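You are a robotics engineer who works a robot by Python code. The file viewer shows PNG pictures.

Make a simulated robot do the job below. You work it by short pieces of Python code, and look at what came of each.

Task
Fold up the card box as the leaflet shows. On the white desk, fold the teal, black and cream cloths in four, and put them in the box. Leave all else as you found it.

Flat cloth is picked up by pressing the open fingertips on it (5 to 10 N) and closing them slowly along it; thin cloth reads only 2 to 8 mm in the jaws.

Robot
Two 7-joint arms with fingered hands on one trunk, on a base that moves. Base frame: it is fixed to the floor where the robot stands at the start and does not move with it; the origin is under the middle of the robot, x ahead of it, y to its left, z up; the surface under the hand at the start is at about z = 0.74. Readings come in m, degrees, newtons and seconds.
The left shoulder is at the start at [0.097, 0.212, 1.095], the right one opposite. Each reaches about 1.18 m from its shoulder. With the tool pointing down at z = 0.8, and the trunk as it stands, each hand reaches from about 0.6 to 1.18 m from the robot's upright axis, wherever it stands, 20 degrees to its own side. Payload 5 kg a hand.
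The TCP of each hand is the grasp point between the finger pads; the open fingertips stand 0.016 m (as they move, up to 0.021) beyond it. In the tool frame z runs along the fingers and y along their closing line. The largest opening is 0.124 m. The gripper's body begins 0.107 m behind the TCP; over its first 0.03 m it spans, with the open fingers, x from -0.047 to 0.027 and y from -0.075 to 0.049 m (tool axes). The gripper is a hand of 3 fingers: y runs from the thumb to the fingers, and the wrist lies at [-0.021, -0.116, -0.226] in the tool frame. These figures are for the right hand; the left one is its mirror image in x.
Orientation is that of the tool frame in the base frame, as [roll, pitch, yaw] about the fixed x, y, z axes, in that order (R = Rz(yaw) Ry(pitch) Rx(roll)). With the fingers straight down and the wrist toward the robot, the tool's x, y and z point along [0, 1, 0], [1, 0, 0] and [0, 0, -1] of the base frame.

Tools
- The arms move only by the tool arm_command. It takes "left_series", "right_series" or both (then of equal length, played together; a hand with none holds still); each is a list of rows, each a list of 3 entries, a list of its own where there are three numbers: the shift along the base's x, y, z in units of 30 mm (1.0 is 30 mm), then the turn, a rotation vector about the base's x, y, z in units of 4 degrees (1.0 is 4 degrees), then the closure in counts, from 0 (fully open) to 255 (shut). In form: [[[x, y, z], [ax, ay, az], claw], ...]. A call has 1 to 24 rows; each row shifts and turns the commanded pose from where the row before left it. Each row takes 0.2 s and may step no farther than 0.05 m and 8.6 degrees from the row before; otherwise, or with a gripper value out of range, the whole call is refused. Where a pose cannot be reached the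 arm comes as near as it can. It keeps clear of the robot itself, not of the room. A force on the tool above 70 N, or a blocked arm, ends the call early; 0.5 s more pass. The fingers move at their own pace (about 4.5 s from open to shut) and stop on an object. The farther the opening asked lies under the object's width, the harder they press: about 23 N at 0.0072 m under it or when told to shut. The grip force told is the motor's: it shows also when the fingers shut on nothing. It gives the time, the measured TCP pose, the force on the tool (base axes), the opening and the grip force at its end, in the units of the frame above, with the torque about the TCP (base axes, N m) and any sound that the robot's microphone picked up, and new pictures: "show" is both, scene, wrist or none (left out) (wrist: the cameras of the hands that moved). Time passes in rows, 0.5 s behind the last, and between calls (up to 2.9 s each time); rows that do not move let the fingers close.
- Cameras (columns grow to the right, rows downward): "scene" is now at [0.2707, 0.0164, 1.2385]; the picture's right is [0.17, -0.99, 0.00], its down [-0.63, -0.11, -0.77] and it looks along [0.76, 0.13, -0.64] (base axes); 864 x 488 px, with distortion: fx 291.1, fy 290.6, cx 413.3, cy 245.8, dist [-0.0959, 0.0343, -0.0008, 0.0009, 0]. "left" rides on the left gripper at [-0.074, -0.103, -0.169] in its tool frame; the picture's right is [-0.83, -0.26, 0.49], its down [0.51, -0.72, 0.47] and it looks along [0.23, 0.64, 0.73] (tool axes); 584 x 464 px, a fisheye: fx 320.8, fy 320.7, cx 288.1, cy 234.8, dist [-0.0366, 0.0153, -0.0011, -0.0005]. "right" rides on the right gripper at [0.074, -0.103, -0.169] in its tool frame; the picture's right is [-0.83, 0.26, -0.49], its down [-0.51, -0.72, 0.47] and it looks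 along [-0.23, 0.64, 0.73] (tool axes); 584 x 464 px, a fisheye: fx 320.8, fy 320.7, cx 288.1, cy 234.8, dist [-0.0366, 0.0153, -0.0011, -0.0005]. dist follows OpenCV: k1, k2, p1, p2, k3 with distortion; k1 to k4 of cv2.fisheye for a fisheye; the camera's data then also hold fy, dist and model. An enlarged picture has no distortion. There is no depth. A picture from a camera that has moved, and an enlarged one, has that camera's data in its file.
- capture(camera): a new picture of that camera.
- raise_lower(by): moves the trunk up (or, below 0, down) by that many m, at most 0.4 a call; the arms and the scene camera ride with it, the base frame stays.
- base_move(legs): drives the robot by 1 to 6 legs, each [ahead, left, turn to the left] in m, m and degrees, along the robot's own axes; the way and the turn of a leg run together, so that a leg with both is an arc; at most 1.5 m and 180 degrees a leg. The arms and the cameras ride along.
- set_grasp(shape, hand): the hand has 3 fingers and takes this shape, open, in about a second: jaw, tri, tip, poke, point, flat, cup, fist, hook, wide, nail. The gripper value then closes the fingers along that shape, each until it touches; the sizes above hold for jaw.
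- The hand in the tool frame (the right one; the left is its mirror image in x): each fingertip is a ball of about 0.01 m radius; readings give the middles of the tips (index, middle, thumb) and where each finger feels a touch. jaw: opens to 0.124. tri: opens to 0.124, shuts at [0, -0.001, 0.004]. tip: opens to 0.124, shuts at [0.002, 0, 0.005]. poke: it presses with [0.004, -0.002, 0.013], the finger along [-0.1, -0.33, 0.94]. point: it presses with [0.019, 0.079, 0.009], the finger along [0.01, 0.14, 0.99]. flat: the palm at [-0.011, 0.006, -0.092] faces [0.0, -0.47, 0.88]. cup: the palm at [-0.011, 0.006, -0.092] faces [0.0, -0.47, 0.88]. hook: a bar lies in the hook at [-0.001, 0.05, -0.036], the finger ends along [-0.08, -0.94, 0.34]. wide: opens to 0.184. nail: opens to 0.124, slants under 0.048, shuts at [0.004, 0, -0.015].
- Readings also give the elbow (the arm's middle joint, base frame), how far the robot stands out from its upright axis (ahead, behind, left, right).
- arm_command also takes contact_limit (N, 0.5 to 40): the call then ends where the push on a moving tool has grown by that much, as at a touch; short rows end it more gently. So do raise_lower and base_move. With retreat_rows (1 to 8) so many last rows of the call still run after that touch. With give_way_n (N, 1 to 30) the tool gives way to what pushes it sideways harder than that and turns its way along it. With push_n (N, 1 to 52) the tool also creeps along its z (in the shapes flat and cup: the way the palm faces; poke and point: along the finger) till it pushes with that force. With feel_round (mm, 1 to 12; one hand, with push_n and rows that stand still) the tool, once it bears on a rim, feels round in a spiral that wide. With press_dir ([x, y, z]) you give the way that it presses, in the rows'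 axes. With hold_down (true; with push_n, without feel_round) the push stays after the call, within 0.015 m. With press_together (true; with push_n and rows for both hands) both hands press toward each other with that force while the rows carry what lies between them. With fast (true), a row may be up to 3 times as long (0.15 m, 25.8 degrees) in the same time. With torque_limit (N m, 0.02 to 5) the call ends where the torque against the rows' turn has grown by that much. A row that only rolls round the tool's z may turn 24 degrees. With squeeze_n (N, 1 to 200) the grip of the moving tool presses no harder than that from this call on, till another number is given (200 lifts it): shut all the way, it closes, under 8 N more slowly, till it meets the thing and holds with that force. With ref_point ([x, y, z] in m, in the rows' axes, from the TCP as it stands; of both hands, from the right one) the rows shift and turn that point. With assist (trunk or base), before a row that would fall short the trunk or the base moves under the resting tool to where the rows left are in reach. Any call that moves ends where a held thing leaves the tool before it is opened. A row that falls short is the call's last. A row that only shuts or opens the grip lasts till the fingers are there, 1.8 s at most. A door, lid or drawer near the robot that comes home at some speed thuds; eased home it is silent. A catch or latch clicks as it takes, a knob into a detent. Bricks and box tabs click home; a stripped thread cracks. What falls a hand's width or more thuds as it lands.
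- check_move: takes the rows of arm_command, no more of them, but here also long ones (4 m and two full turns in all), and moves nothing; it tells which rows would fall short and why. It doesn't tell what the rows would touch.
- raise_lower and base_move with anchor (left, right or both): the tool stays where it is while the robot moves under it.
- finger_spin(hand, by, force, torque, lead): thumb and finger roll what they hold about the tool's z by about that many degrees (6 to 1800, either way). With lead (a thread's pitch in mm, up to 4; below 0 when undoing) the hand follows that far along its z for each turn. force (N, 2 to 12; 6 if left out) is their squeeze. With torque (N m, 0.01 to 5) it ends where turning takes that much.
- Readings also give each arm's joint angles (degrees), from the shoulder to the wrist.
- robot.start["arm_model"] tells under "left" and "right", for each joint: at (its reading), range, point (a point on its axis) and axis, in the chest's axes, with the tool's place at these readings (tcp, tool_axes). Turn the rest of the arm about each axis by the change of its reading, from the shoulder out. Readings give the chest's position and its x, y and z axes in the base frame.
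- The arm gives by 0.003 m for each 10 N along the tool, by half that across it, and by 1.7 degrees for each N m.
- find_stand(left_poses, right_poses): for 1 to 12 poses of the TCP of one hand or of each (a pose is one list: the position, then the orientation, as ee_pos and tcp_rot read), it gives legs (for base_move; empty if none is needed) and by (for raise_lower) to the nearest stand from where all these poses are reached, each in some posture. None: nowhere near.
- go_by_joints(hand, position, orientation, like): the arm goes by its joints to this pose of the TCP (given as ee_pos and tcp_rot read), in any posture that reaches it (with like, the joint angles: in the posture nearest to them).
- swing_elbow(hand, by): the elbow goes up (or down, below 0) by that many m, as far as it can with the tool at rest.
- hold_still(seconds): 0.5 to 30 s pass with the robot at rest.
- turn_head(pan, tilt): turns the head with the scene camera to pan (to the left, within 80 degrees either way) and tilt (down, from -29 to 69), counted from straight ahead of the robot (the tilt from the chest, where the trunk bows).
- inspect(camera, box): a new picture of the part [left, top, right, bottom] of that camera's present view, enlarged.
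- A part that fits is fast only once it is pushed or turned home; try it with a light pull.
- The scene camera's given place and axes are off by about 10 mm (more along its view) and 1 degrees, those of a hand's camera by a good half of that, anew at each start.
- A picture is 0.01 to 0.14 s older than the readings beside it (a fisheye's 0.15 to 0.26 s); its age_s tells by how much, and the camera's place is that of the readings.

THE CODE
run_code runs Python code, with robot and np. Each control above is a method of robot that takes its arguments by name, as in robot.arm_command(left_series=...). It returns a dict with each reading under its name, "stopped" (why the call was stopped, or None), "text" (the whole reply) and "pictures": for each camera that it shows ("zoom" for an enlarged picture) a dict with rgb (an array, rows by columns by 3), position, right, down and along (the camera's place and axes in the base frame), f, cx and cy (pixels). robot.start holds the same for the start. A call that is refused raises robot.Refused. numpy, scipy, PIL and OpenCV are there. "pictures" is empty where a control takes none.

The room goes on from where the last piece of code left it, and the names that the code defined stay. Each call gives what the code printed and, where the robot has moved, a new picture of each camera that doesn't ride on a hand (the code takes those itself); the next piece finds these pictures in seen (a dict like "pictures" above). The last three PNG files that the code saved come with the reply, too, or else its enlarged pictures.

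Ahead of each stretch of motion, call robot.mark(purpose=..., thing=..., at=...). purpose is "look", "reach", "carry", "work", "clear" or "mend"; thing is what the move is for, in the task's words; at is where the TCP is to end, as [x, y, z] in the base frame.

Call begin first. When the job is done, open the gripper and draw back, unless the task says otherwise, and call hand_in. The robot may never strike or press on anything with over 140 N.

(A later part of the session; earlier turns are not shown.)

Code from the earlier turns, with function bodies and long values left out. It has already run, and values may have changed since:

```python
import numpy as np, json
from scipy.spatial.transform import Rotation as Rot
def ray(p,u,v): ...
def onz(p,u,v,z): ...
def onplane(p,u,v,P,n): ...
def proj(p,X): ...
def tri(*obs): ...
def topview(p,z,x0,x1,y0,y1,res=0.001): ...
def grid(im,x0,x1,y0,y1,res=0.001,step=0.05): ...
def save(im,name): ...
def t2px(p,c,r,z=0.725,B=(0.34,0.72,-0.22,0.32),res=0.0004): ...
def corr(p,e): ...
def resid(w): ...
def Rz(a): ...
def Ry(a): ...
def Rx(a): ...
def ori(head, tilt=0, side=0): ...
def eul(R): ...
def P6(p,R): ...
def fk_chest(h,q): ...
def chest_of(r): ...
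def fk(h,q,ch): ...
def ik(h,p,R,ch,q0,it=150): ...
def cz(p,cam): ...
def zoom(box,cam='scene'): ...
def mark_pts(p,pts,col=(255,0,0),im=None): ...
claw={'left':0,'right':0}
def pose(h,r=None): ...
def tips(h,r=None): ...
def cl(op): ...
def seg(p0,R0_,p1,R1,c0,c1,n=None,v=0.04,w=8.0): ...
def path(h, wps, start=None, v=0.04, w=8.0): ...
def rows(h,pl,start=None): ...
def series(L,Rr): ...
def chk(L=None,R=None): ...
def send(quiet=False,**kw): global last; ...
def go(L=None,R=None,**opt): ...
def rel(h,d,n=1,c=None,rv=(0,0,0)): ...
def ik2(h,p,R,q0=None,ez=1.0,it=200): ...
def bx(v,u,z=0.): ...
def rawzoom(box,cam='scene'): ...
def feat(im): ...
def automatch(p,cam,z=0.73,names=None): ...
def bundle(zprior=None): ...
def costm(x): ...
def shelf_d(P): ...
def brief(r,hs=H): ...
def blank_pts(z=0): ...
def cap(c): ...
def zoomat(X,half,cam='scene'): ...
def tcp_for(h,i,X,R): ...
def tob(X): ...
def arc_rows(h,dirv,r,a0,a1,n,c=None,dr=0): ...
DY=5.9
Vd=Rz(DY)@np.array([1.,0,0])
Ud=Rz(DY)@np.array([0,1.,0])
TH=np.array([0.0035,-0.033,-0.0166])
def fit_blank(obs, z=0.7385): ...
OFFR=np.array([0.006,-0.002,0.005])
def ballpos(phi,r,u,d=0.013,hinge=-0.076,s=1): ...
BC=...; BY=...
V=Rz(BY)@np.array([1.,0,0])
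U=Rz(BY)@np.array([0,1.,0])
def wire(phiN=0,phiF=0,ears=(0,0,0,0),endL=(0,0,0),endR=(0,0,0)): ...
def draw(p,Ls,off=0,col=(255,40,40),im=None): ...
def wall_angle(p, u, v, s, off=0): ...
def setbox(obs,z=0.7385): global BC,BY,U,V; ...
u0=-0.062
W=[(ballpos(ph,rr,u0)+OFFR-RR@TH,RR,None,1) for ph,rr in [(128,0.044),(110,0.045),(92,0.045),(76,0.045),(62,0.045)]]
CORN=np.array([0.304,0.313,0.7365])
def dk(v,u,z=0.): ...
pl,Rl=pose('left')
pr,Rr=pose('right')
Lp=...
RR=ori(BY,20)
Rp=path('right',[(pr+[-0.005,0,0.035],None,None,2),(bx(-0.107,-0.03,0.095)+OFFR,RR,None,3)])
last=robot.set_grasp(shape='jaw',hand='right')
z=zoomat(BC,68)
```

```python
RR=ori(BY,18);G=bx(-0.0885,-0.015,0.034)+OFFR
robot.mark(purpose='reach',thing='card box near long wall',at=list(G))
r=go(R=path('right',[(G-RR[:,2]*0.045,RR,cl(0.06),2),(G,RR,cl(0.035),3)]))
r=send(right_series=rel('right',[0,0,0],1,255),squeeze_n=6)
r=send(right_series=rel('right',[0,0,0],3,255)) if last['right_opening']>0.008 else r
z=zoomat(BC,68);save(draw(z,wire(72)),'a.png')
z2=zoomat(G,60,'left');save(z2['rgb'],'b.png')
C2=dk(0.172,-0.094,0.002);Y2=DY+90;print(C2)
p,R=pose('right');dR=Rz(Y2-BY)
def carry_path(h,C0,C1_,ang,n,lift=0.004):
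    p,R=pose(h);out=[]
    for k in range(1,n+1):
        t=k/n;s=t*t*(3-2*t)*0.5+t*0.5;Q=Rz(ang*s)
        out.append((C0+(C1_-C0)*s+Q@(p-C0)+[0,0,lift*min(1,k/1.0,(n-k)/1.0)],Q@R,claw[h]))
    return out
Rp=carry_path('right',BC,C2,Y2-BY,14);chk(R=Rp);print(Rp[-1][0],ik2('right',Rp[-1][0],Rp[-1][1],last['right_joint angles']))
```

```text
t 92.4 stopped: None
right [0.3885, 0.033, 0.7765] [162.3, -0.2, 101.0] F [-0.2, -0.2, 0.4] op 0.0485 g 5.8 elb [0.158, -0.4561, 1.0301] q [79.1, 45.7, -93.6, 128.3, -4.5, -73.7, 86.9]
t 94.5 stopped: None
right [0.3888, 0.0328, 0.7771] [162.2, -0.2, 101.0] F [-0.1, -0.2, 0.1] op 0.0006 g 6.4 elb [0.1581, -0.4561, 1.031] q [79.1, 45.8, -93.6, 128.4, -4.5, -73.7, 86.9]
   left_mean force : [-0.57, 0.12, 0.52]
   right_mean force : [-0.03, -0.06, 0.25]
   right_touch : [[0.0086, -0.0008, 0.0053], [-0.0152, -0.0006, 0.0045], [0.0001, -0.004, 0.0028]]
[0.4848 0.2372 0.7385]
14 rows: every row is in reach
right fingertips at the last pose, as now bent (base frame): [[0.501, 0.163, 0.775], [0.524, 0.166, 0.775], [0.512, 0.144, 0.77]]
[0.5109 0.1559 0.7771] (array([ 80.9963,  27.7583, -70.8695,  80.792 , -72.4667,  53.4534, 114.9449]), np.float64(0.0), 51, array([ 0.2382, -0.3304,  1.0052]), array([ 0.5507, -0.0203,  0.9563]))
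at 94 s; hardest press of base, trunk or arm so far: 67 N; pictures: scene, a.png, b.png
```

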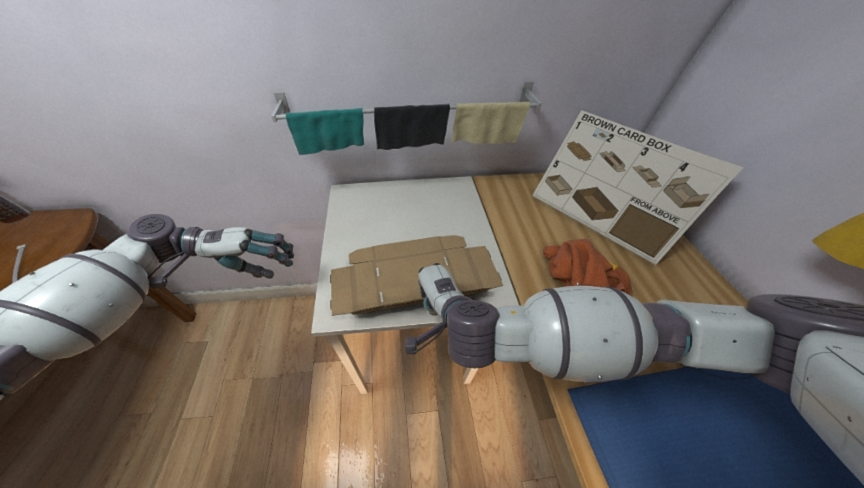

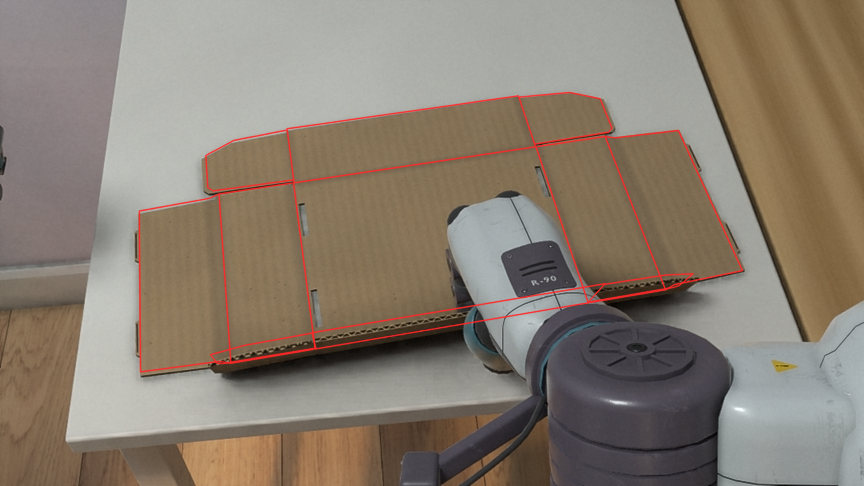

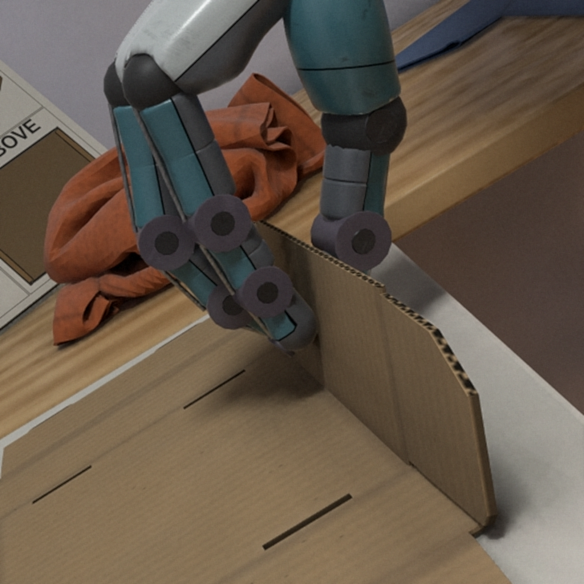

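```python
Rp=carry_path('right',BC,C2,Y2-BY,14,lift=0.003)
robot.mark(purpose='carry',thing='card box',at=list(Rp[-1][0]))
r=go(R=Rp)
BC=C2.copy();BY=Y2
z=zoomat(BC,80);save(draw(z,wire(72)),'a.png')
save(np.hstack([draw(cap('left'),wire(72)),draw(cap('right'),wire(72),OFFR)]),'c.png')
```

```text
t 97.8 stopped: None
right [0.511, 0.1553, 0.7771] [162.0, -0.2, -174.2] F [0.1, -0.2, -0.3] op 0.0013 g 6.0 elb [0.335, -0.266, 1.2561] q [120.4, 18.4, -137.0, 80.7, 16.2, 32.8, 61.7]
   right_touch : [[0.0088, -0.0007, 0.005], [-0.0151, -0.0008, 0.005], [0.0003, -0.0039, 0.0033]]
at 98 s; hardest press of base, trunk or arm so far: 67 N; pictures: scene, a.png, c.png
```

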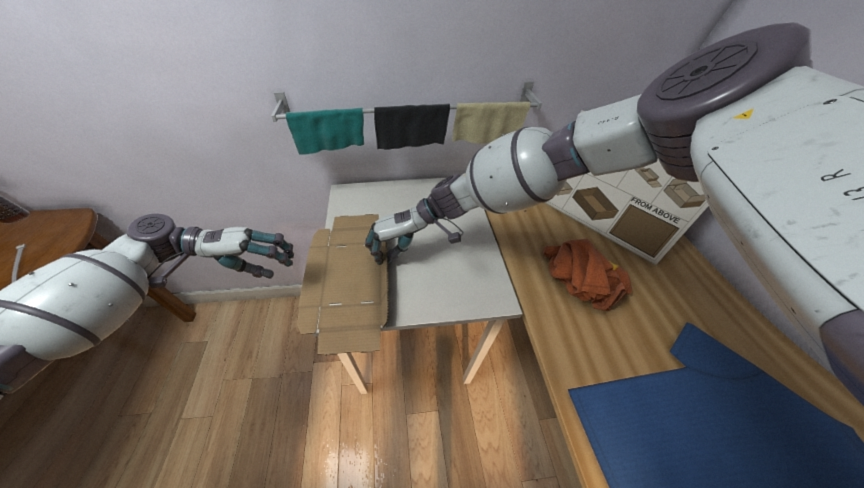

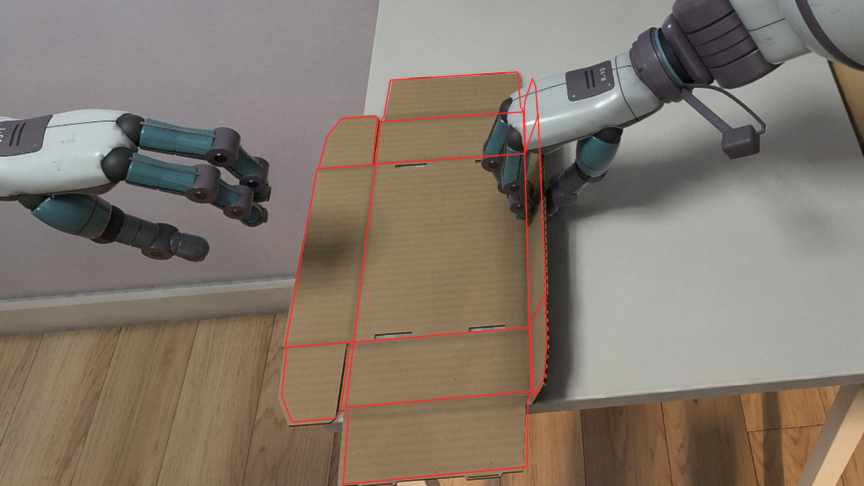

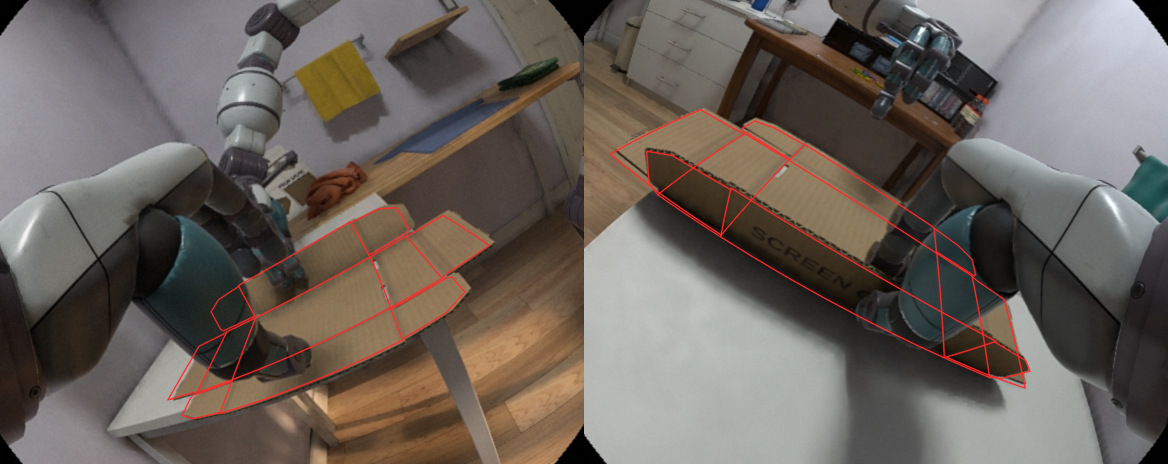

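```python
setbox([(z,317,171,(0.1347,-0.101)),(z,285,349,(0.1347,0.101)),(z,389,80,(0.0708,-0.2248)),(z,518,71,(-0.0708,-0.2248)),(z,526,472,(-0.0708,0.2248))])
print('desk edge v',tob(dk(0.1,0))[0],tob(dk(0.2,0))[0], 'u',tob(dk(0,-0.09))[1])
pr,Rr=pose('right')
HR=bx(-0.018,-0.022,0.0155)+OFFR;RH=ori(BY-15,0)
Rp=path('right',[(pr,None,cl(0.035),1),(pr-Rr[:,2]*0.05,None,None,2),(HR+[0,0,0.06],RH,None,3),(HR+[0,0,0.008],RH,None,2)])
TL=np.array([0,-0.0348,0.0026]);RLo=ori(BY-180,48)
XL=bx(0.119,0.075,-0.027)
Lp=path('left',[(pose('left')[0],None,cl(0.046),1),(XL+V*0.05+[0,0,0.03]-RLo@TL,RLo,None,4),(XL+V*0.035-RLo@TL,RLo,None,3)])
chk(Lp,Rp)
robot.mark(purpose='reach',thing='card box floor and far long wall',at=list(HR))
r=go(Lp,Rp)
r=send(right_series=rel('right',[0,0,-0.016],4),contact_limit=3)
r=send(right_series=rel('right',[0,0,0],6),push_n=26,hold_down=True)
z=zoomat(BC,85);save(draw(z,wire(72)),'a.png')
save(np.hstack([draw(cap('left'),wire(72)),draw(cap('right'),wire(72),OFFR)]),'c.png')
```

```text
fit [0.4829 0.2367] 95.94123002327127 res mm [1.7 0.6 1.9 2.4 2.4]
desk edge v 0.09431888740829716 0.0942469274488318 u 0.17014707937452767
8 rows: every row is in reach
left fingertips at the last pose, as now bent (base frame): [[0.389, 0.331, 0.765], [0.413, 0.333, 0.766], [0.391, 0.385, 0.707]]
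right fingertips at the last pose, as now bent (base frame): [[0.505, 0.227, 0.762], [0.528, 0.224, 0.763], [0.51, 0.206, 0.764]]
t 101.6 stopped: None
left [0.3943, 0.3608, 0.7393] [131.7, 0.1, 5.8] F [-0.8, 0.1, 0.6] op 0.047 g 0.1 elb [-0.03, 0.6381, 0.9392] q [38.0, 49.4, -25.9, 79.2, 140.6, -75.3, -104.2]
right [0.5131, 0.2188, 0.7671] [-179.8, 0.1, 171.0] F [-0.1, -0.1, 0.2] op 0.0355 g 0.1 elb [0.347, -0.143, 1.3219] q [128.6, 3.1, -145.0, 84.0, 5.4, 12.2, 96.5]
t 102.7 stopped: stopped in row 3 (right hand): the force on the tool changed by as much as was asked; the commanded pose now lies on the row's line, as far along as the tool got
right [0.5129, 0.2185, 0.7628] [-179.8, 0.1, 171.0] F [-0.3, 0.0, 1.0] op 0.0361 g 0.0 elb [0.3481, -0.1439, 1.3181] q [128.1, 3.1, -144.9, 83.7, 5.4, 12.2, 96.2]
   right_touch : [[0.0127, 0.0286, 0.0158], None, None]
   stopped in row 3 (right hand) : the force on the tool changed by as much as was asked; the commanded pose now lies on the row's line, as far along as the tool got
t 104.2 stopped: None
right [0.5137, 0.2192, 0.7629] [180.0, -0.1, 170.8] F [-0.8, -2.6, 26.4] op 0.0349 g 0.1 elb [0.3482, -0.142, 1.3152] q [127.7, 3.0, -144.9, 83.0, 5.6, 12.6, 96.2]
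   left_mean force : [-0.86, -0.04, 0.53]
   right_mean force : [-0.25, -1.27, 20.92]
   right_still pressing with : 26
   right_touch : [[0.0149, 0.0267, 0.0156], None, [0.0061, -0.0336, 0.0163]]
at 104 s; hardest press of base, trunk or arm so far: 67 N; pictures: scene, a.png, c.png
```

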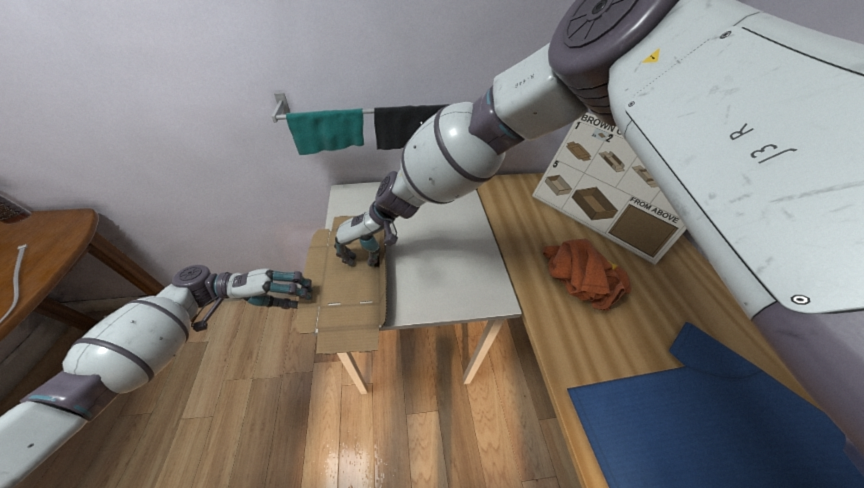

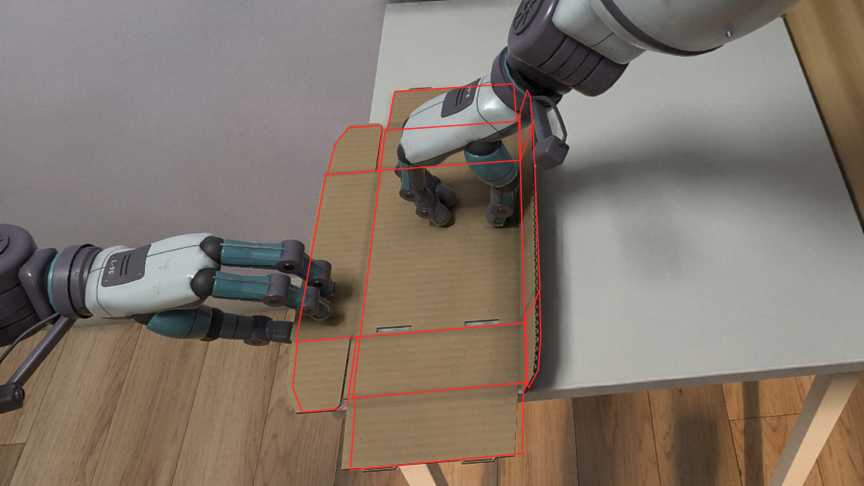

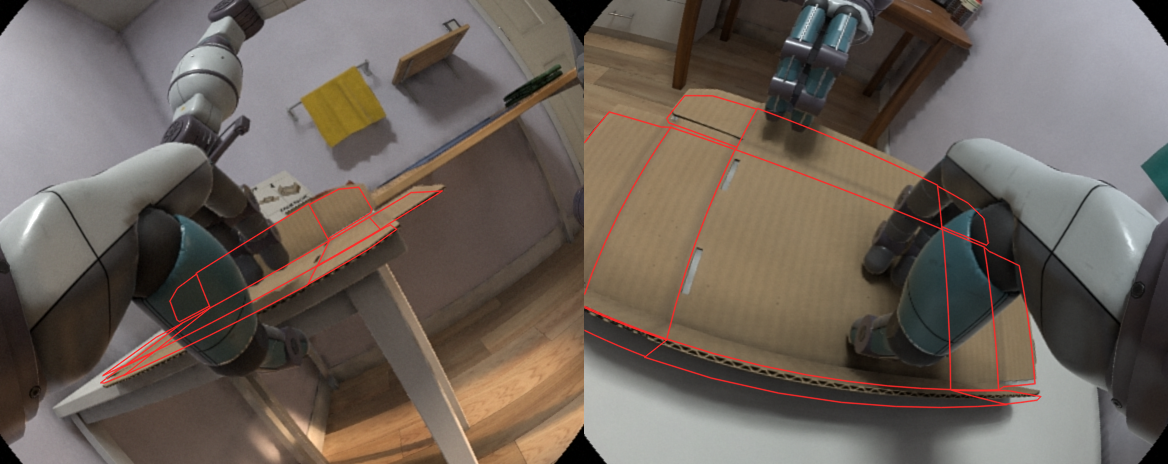

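```python
setbox([(z,324,175,(0.1347,-0.101)),(z,296,341,(0.1347,0.101)),(z,394,90,(0.0708,-0.2248)),(z,342,469,(0.0708,0.2248)),(z,516,457,(-0.0708,0.2248))])
TL=np.array(last['left_fingertips'][2]);print(TL,tob(tips('left')[2]))
RLo=ori(BY-180,48);u0=0.072
def Wl(X,R=None): R=RLo if R is None else R;return (X-R@TL,R,None,1)
W=[Wl(bx(0.135,u0,-0.027)),Wl(bx(0.119,u0,-0.026)),Wl(bx(0.119,u0,-0.018))]+[Wl(ballpos(ph,rr,u0,s=-1)) for ph,rr in [(4,0.043),(14,0.043),(25,0.043),(36,0.043),(47,0.043),(58,0.044),(70,0.044)]]
chk(L=path('left',W))
robot.mark(purpose='work',thing='card box far long wall',at=list(W[-1][0]))
r=go(L=path('left',W+[(None,None,None,2)]))
print(tob(tips('left')[2]))
z=zoomat(BC,85);save(draw(z,wire(72,65)),'a.png')
save(np.hstack([draw(cap('left'),wire(72,65)),cap('right')['rgb']]),'c.png')
```

```text
fit [0.482  0.2386] 95.29119640899312 res mm [1.8 3.8 2.  2.4 1.2]
[ 0.0001 -0.0339  0.0027] [ 0.1503  0.078  -0.0254]
10 rows: every row is in reach
left fingertips at the last pose, as now bent (base frame): [[0.398, 0.289, 0.822], [0.422, 0.291, 0.823], [0.402, 0.335, 0.774]]
t 107.1 stopped: None
left [0.4033, 0.315, 0.8026] [131.9, -0.1, 5.4] F [-1.2, 3.8, -3.5] op 0.0449 g 0.1 elb [-0.0241, 0.644, 0.949] q [39.3, 50.4, -25.4, 88.4, 139.2, -69.5, -96.6]
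   left_mean force : [-1.19, 3.81, -3.84]
   left_touch : [None, None, [0.0001, -0.0234, 0.008]]
   right_mean force : [-0.27, -5.02, 26.29]
   right_still pressing with : 26
   right_touch : [[0.0141, 0.0286, 0.0159], None, [0.0045, -0.0317, 0.0156]]
[0.1023 0.0711 0.039 ]
at 107 s; hardest press of base, trunk or arm so far: 67 N; pictures: scene, a.png, c.png
```

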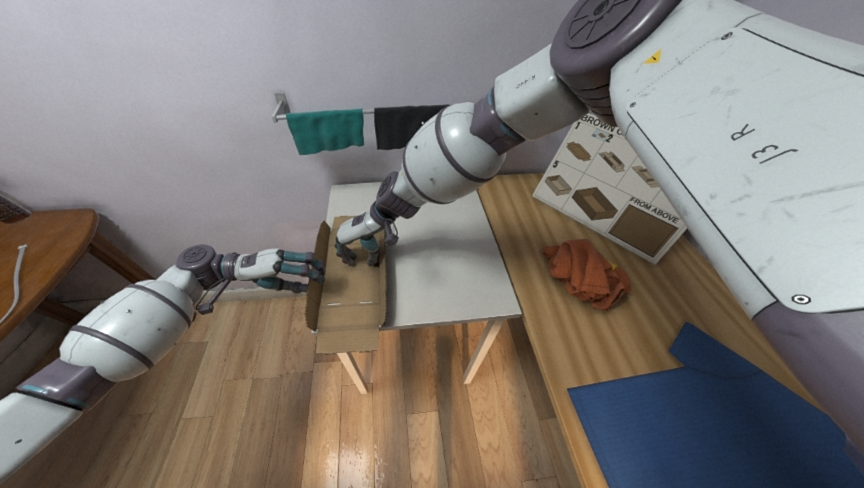

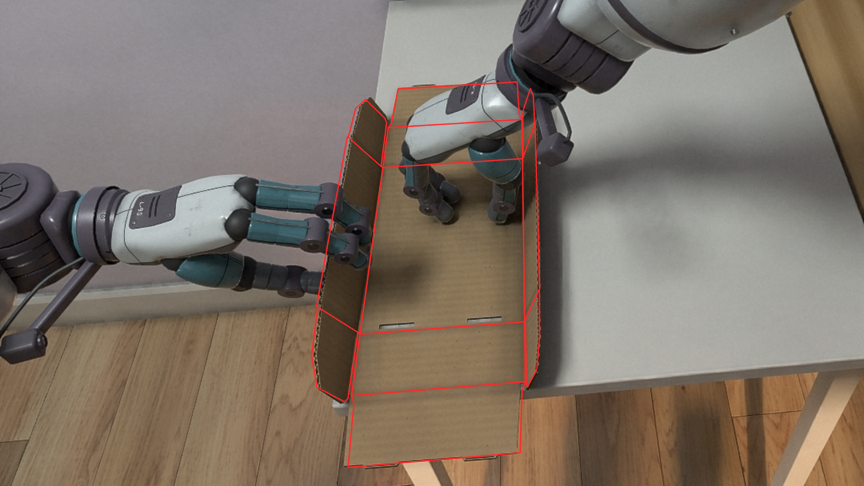

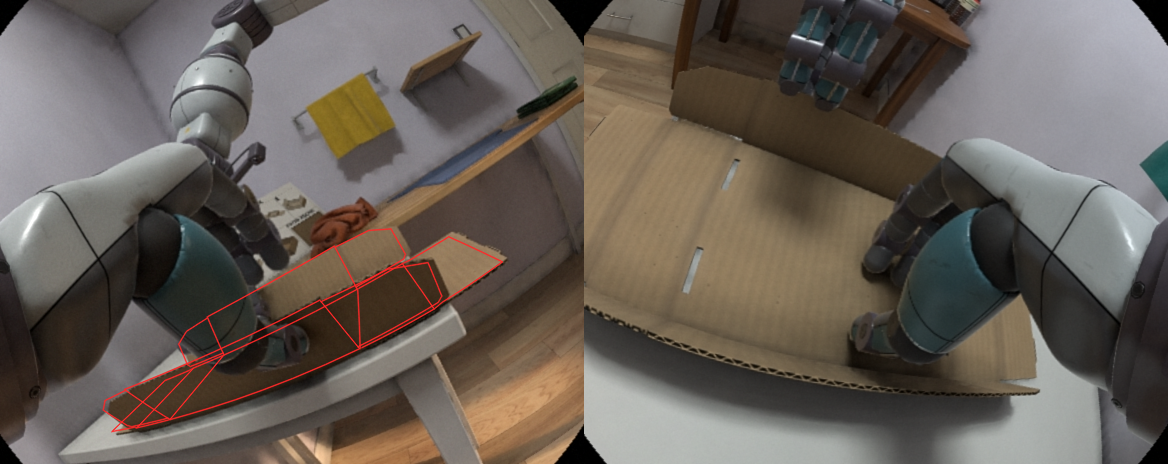

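```python
W=[Wl(ballpos(ph,rr,u0,s=-1)) for ph,rr in [(84,0.044),(98,0.044),(110,0.043),(120,0.043)]]
robot.mark(purpose='work',thing='card box far long wall',at=list(W[-1][0]))
r=go(L=path('left',W))
p0=pose('left')[0];d=ballpos(134,0.043,u0,s=-1)-ballpos(120,0.043,u0,s=-1)
r=send(left_series=rel('left',d,4),contact_limit=4)
print(tob(tips('left')[2]))
z=zoomat(BC,85);save(draw(z,wire(72,125)),'a.png')
save(np.hstack([draw(cap('left'),wire(72,125)),cap('right')['rgb']]),'c.png')
```

```text
t 108.4 stopped: None
left [0.4061, 0.2777, 0.8113] [132.3, 0.1, 4.9] F [-1.9, 4.7, 1.4] op 0.0454 g 0.0 elb [-0.014, 0.638, 0.944] q [41.0, 49.4, -27.7, 91.3, 137.3, -66.0, -93.9]
   left_touch : [None, None, [-0.0049, -0.0369, 0.0165]]
   right_still pressing with : 26
   right_touch : [[0.0126, 0.027, 0.0153], None, [0.0057, -0.0315, 0.0161]]
t 109.7 stopped: None
left [0.4064, 0.268, 0.8079] [132.3, 0.2, 4.9] F [-0.8, 4.6, 2.2] op 0.0473 g 0.0 elb [-0.013, 0.633, 0.9399] q [41.1, 48.6, -28.1, 91.5, 136.6, -65.4, -93.6]
   left_touch : [None, None, [-0.005, -0.0393, 0.0165]]
   right_still pressing with : 26
   right_touch : [[0.0132, 0.0257, 0.0157], [-0.0102, 0.0229, 0.0152], [0.005, -0.0307, 0.0164]]
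[0.056  0.0731 0.0423]
at 110 s; hardest press of base, trunk or arm so far: 67 N; pictures: scene, a.png, c.png
```

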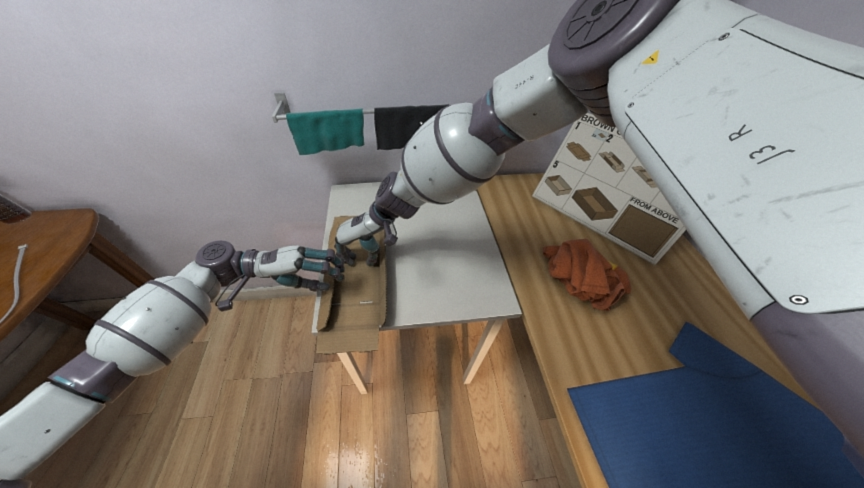

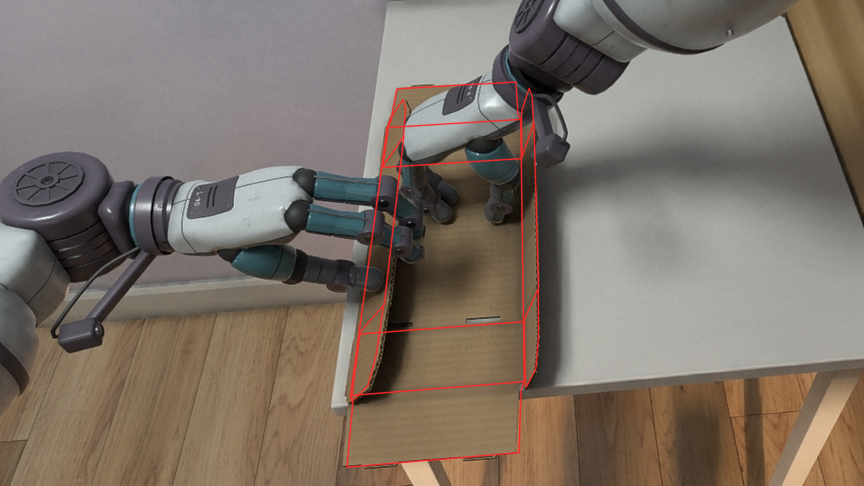

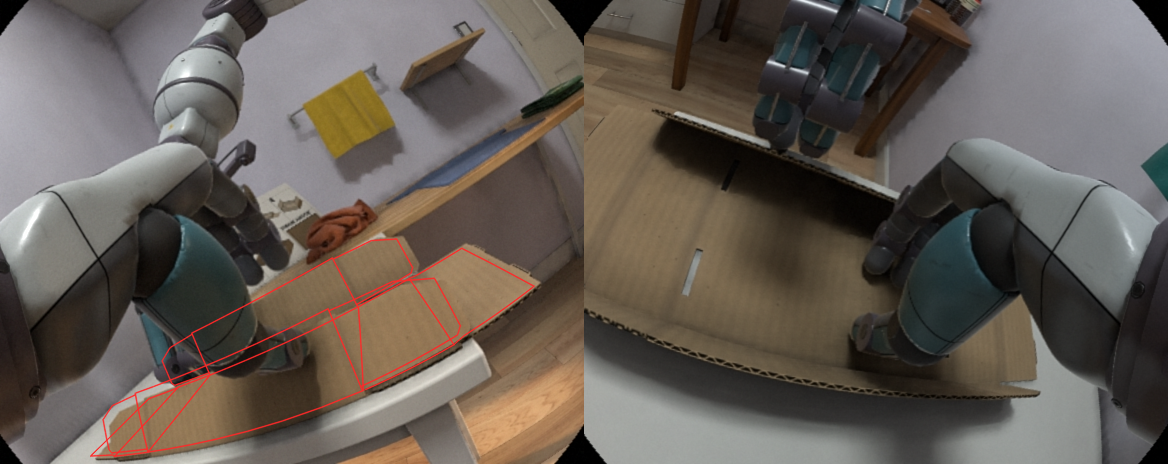

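```python
RP=ori(BY-180,19)
W=[Wl(ballpos(ph,rr,u0,s=-1)) for ph,rr in [(112,0.044),(90,0.044),(68,0.045)]]+[(bx(0.125,0.085,0.075),ori(BY-180,42),None,2),(bx(0.135,0.14,0.085),RP,None,3)]
robot.mark(purpose='reach',thing='card box ear',at=list(W[-1][0]))
r=go(L=path('left',W))
last=robot.set_grasp(shape='poke',hand='left');claw['left']=0;print(last['left_fingertips'],last['left_opening'],[tob(t) for t in tips('left')])
z=zoomat(BC,85);save(draw(z,wire(72,70)),'a.png')
save(np.hstack([draw(cap('left'),wire(72,70)),cap('right')['rgb']]),'c.png')
```

```text
t 111.9 stopped: None
left [0.3305, 0.3587, 0.8214] [160.6, -0.4, 5.6] F [-0.4, 0.2, 0.3] op 0.047 g 0.1 elb [-0.059, 0.7289, 1.079] q [38.5, 70.1, -30.8, 110.1, 120.7, -55.7, -77.5]
   right_still pressing with : 26
   right_touch : [[0.0129, 0.0265, 0.016], None, [0.0058, -0.0307, 0.0167]]
[[-0.0037, 0.0062, 0.0048], [0.0133, -0.003, -0.0545], [-0.0163, -0.0024, -0.0435]] 0.0 [array([0.1259, 0.1443, 0.0807]), array([0.1544, 0.1277, 0.1337]), array([0.1501, 0.1572, 0.1233])]
at 114 s; hardest press of base, trunk or arm so far: 67 N; pictures: scene, a.png, c.png
```

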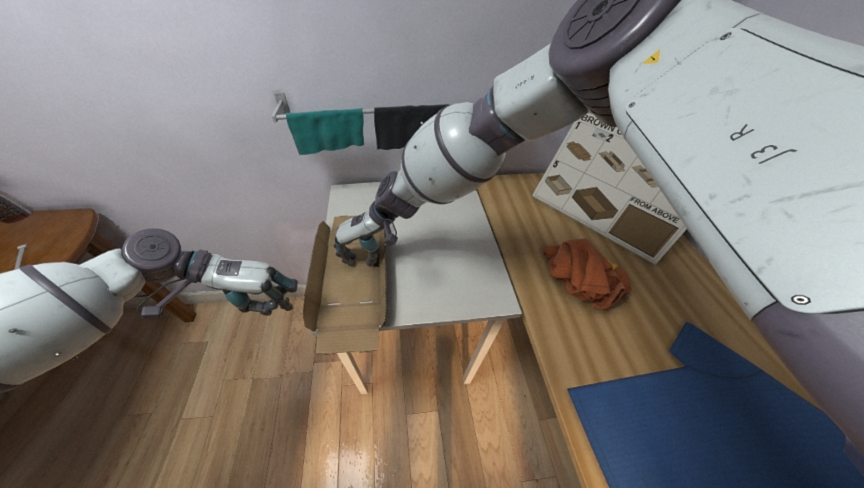

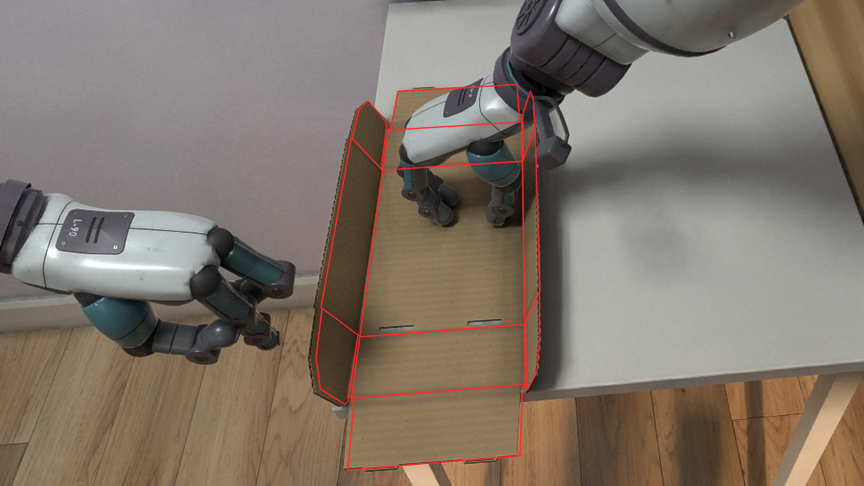

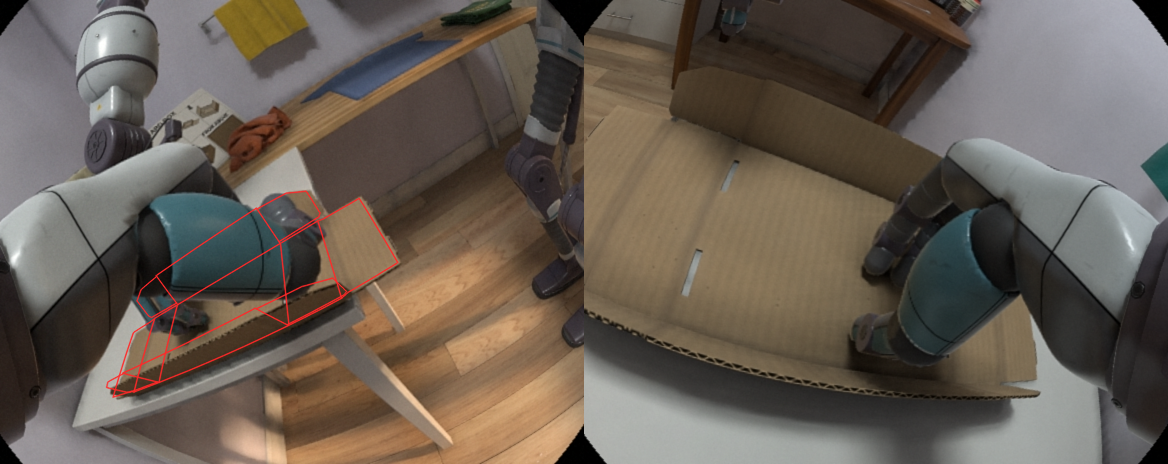

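```python
zp=zoomat(tips('left')[2],30);save(mark_pts(zp,tips('left')),'a.png')
for uu in (0.15,0.16,0.17):
    print(uu,tob(onplane(z,203,354,bx(0,uu+0.012),U)),tob(onplane(z,140,335,bx(0,uu),U)))
```

```text
0.15 [0.1645 0.162  0.0975] [0.2087 0.15   0.1126]
0.16 [0.1551 0.172  0.1154] [0.1983 0.16   0.1294]
0.17 [0.1457 0.182  0.1333] [0.1879 0.17   0.1461]
at 114 s; hardest press of base, trunk or arm so far: 67 N; pictures: a.png
```

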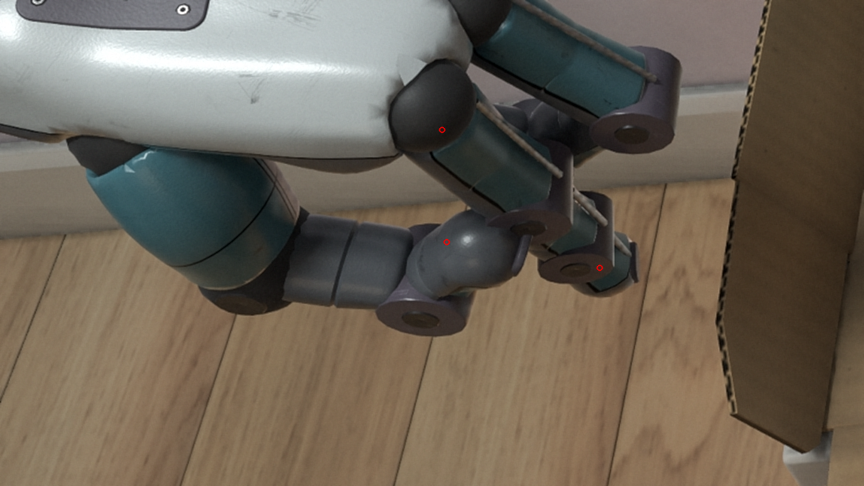

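```python
def ear_pts(s,t,zc=0.037,start=0.112):
    P=[(start,0.147)]
    for b,vh in [(0,0.082),(22,0.077),(45,0.076),(67,0.079),(88,0.084)]:
        a=np.radians(b);P.append((vh-0.046*np.sin(a)+0.013*np.cos(a),0.101+0.046*np.cos(a)+0.013*np.sin(a)))
    P+=[(0.044,0.098),(0.05,0.083)]
    return [bx(s*v,t*u,zc) for v,u in P]
TP=np.array([-0.0037,0.0062,0.0048]);RP=ori(BY-180,-3)
P=ear_pts(1,1)
W=[(P[0]-RP@TP,RP,None,3)]+[(X-RP@TP,RP,None,1) for X in P[1:]]
chk(L=path('left',W))
robot.mark(purpose='work',thing='card box ear',at=list(W[-1][0]))
r=go(L=path('left',W+[(None,None,None,2)]));print(last['left_fingertips'])
z=zoomat(BC,70);save(draw(z,wire(72,70,(0,0,120,0))),'a.png')
save(np.hstack([cap('left')['rgb'],cap('right')['rgb']]),'c.png')
```

```text
10 rows: every row is in reach
left fingertips at the last pose, as now bent (base frame): [[0.396, 0.281, 0.774], [0.413, 0.289, 0.833], [0.384, 0.285, 0.823]]
t 117.2 stopped: None
left [0.3996, 0.2871, 0.7794] [-176.7, 0.2, 5.3] F [-0.6, -0.3, 0.5] op 0.0 g 0.1 elb [0.0592, 0.6561, 1.007] q [59.2, 53.8, -46.0, 107.8, 84.1, -69.0, -47.9]
   left_mean force : [-0.57, -0.16, 0.32]
   left_touch : [[0.0021, -0.0044, 0.006], None, None]
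   right_mean force : [-0.14, -0.45, 25.99]
   right_still pressing with : 26
   right_touch : [[0.0133, 0.0252, 0.0147], None, [0.0055, -0.0309, 0.0152]]
[[-0.0055, 0.0009, 0.0034], [0.0135, -0.0038, -0.0559], [-0.0095, -0.0043, -0.0503]]
at 117 s; hardest press of base, trunk or arm so far: 67 N; pictures: scene, a.png, c.png
```

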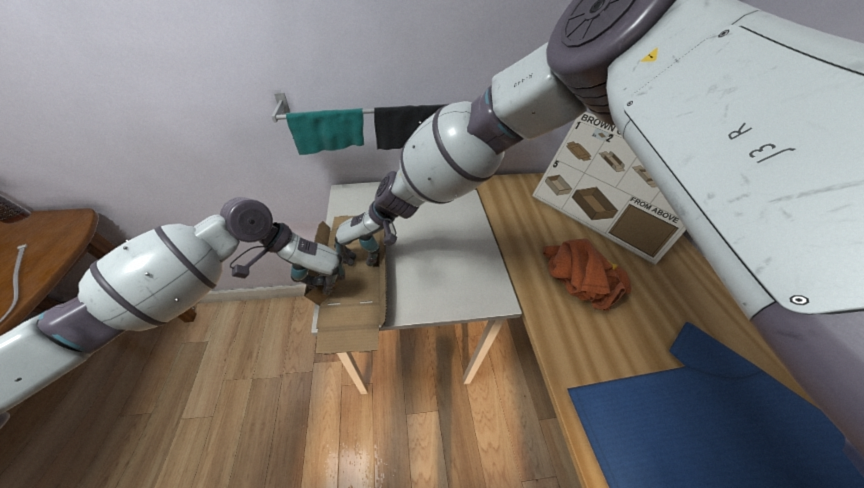

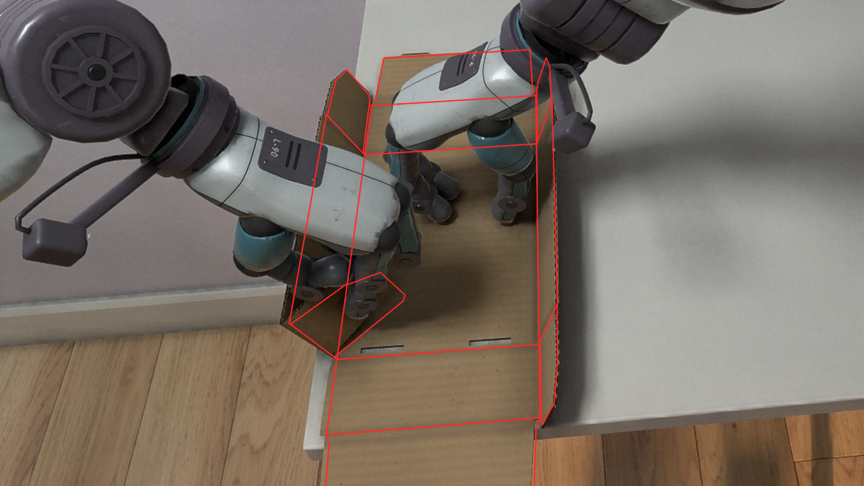

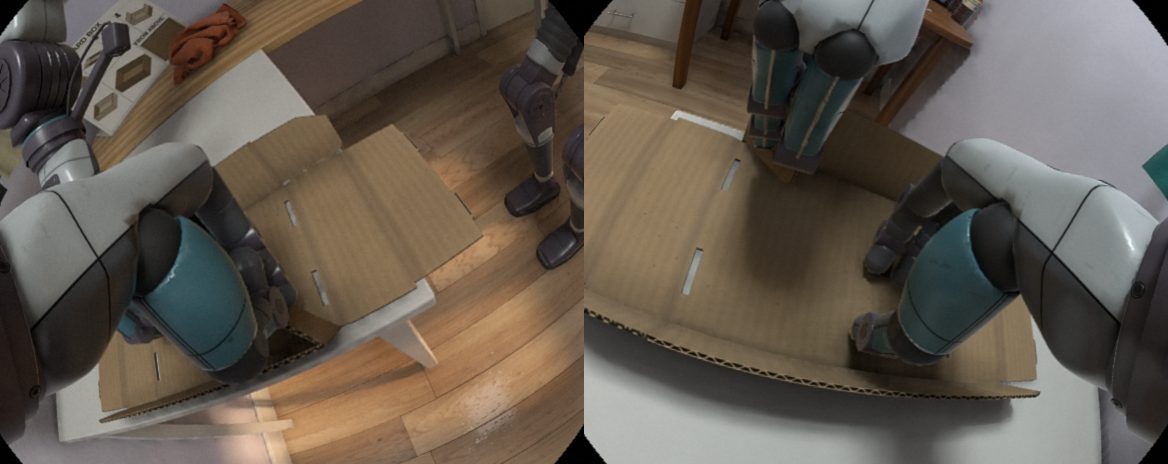

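```python
TP=np.array([-0.0055,0.0009,0.0034])
def Wp_(X,n=1,R=None): R=RP if R is None else R;return (X-R@TP,R,None,n)
P=ear_pts(1,-1,start=0.118)
W=[Wp_(bx(0.045,0.115,0.04)),Wp_(bx(0.05,0.135,0.06)),Wp_(bx(0.09,0.12,0.09)),Wp_(bx(0.135,0.03,0.09),3),Wp_(bx(0.135,-0.12,0.07),4),Wp_(P[0],1)]
robot.mark(purpose='reach',thing='card box ear',at=list(W[-1][0]))
Lp=path('left',W);chk(Lp)
r=go(Lp)
r=send(right_series=rel('right',[0,0,0.018],2)+rel('right',U*0.058+V*0.004,3,rv=(0,0,8))+rel('right',[0,0,-0.008],1))
r=send(right_series=rel('right',[0,0,0],6),push_n=12,hold_down=True)
z=zoomat(BC,70);save(draw(z,wire(72,66,(0,0,70,0))),'a.png')
W=[Wp_(X) for X in P[1:]];chk(L=path('left',W))
```

```text
11 rows: every row is in reach
left fingertips at the last pose, as now bent (base frame): [[0.618, 0.37, 0.775], [0.636, 0.373, 0.835], [0.614, 0.371, 0.829]]
Traceback (most recent call last):
  File "code62", line 7, in <module>
    r=go(Lp)
  File "code16", line 60, in go
    r=send(quiet=(i+24<n),**{k:v[i:i+24] for k,v in kw.items()},**opt)
  File "code16", line 52, in send
    r=robot.arm_command(**kw);last=r
Refused: row 3 steps farther than a row can; nothing moved
at 117 s; hardest press of base, trunk or arm so far: 67 N; pictures: scene
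```

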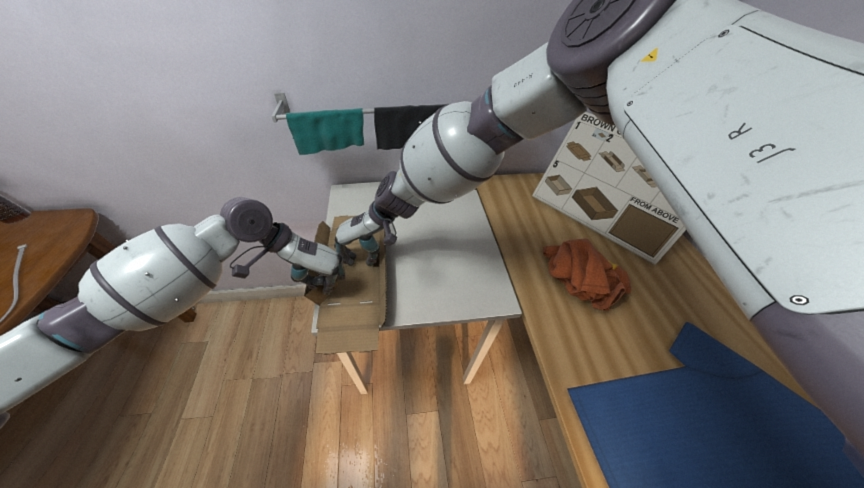

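```python
def seg(p0,R0_,p1,R1,c0,c1,n=None,v=0.04,w=8.0):
    rv=Rot.from_matrix(R1@R0_.T).as_rotvec();a=np.degrees(np.linalg.norm(rv));d=np.linalg.norm(p1-p0)
    if n is None: n=max(1,int(np.ceil(max(d/v,a/w)-1e-9)))
    n=max(n,int(np.ceil(max(d/0.048,a/8.4))))
    return [(p0+(p1-p0)*k/n,Rot.from_rotvec(rv*k/n).as_matrix()@R0_,c1) for k in range(1,n+1)]
r=go(path('left',W))
r=send(right_series=rel('right',[0,0,0.018],2)+rel('right',U*0.058+V*0.004,3,rv=(0,0,8))+rel('right',[0,0,-0.008],1))
r=send(right_series=rel('right',[0,0,0],6),push_n=12,hold_down=True)
z=zoomat(BC,70);save(draw(z,wire(72,66,(0,0,70,0))),'a.png')
W=[Wp_(X) for X in P[1:]];chk(L=path('left',W))
```

```text
t 120.1 stopped: None
left [0.6231, 0.3702, 0.7792] [-177.2, 0.4, 5.3] F [-0.2, 0.5, 0.0] op 0.0 g 0.0 elb [0.2021, 0.552, 1.0219] q [78.2, 36.8, -46.2, 62.4, 88.3, -80.7, -73.5]
   right_still pressing with : 26
   right_touch : [[0.0143, 0.0252, 0.0161], None, [0.0051, -0.0305, 0.0172]]
t 121.9 stopped: None
right [0.4542, 0.2174, 0.7627] [-179.9, 0.0, 178.9] F [1.0, -0.4, 6.0] op 0.0349 g 0.1 elb [0.3459, -0.156, 1.325] q [129.0, 4.7, -143.8, 90.9, 3.0, 11.4, 91.7]
   right_touch : [[0.0128, 0.0283, 0.0163], [-0.0104, 0.0231, 0.0165], [0.0046, -0.0337, 0.0153]]
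t 123.6 stopped: None
right [0.4547, 0.2174, 0.7626] [179.9, -0.1, 178.8] F [0.7, -0.7, 10.4] op 0.0357 g 0.0 elb [0.347, -0.1569, 1.3242] q [128.9, 4.8, -143.7, 90.8, 3.1, 11.5, 91.7]
   left_mean force : [-0.03, -0.02, 0.1]
   right_mean force : [0.54, 0.33, 11.31]
   right_still pressing with : 12
   right_touch : [[0.0143, 0.0277, 0.0162], [-0.011, 0.0251, 0.0154], [0.0042, -0.0332, 0.0156]]
7 rows: every row is in reach
left fingertips at the last pose, as now bent (base frame): [[0.561, 0.296, 0.776], [0.577, 0.3, 0.836], [0.555, 0.298, 0.83]]
at 124 s; hardest press of base, trunk or arm so far: 67 N; pictures: scene, a.png
```

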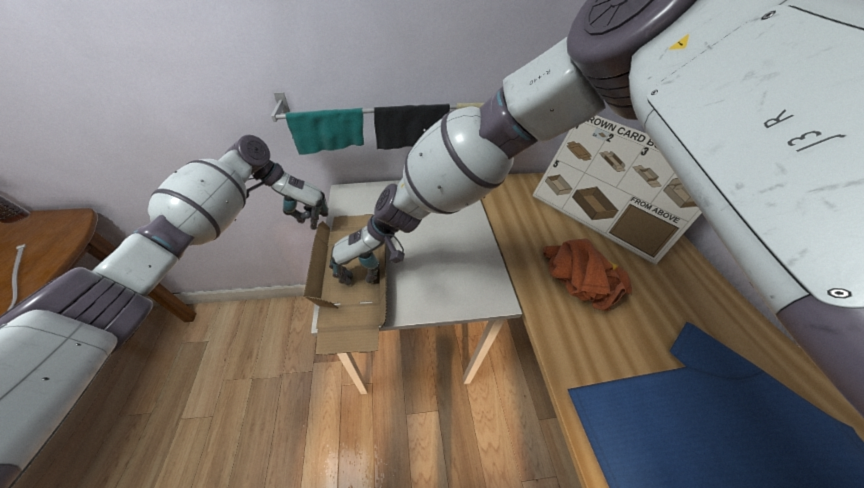

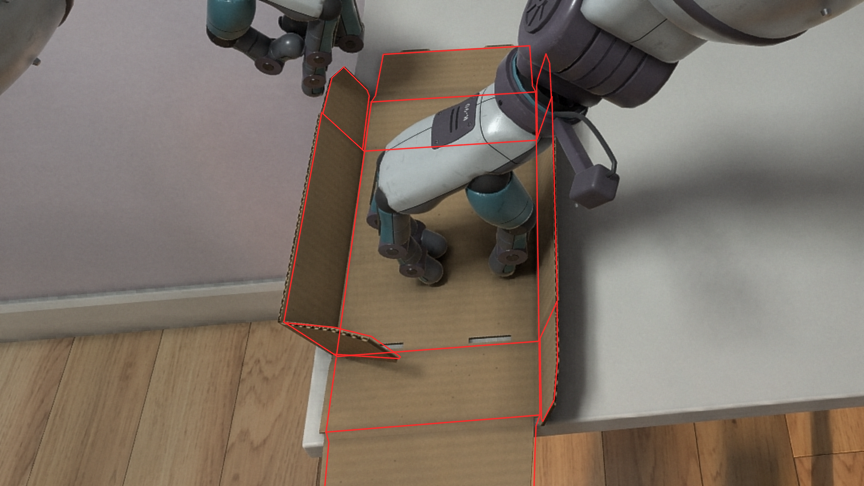

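```python
PA=ear_pts(-1,-1,start=0.116)
W2=[Wp_(bx(0.045,-0.115,0.04)),Wp_(bx(0.03,-0.145,0.06)),Wp_(bx(-0.03,-0.15,0.078),2),Wp_(bx(-0.11,-0.15,0.075),2),Wp_(PA[0],1)]+[Wp_(X) for X in PA[1:]]
chk(L=path('left',W+W2))
robot.mark(purpose='work',thing='card box ears',at=list(W[-1][0]))
r=go(path('left',W+[(None,None,None,1)]))
z=zoomat(BC,70);save(z['rgb'],'a.png')
chk(L=path('left',W2))
```

```text
21 rows: every row is in reach
left fingertips at the last pose, as now bent (base frame): [[0.57, 0.197, 0.776], [0.587, 0.2, 0.836], [0.565, 0.198, 0.83]]
t 126.3 stopped: None
left [0.5648, 0.2978, 0.7794] [-176.9, -0.2, 5.4] F [0.8, -0.2, 0.6] op 0.0 g 0.0 elb [0.167, 0.5718, 0.999] q [72.4, 39.8, -46.9, 80.0, 85.4, -76.4, -60.8]
   left_touch : [[-0.0106, -0.0031, 0.0053], None, None]
   right_still pressing with : 12
   right_touch : [[0.0142, 0.0282, 0.0158], None, [0.0058, -0.0333, 0.0171]]
14 rows: every row is in reach
left fingertips at the last pose, as now bent (base frame): [[0.571, 0.196, 0.775], [0.588, 0.2, 0.836], [0.566, 0.198, 0.83]]
at 126 s; hardest press of base, trunk or arm so far: 67 N; pictures: scene, a.png
```

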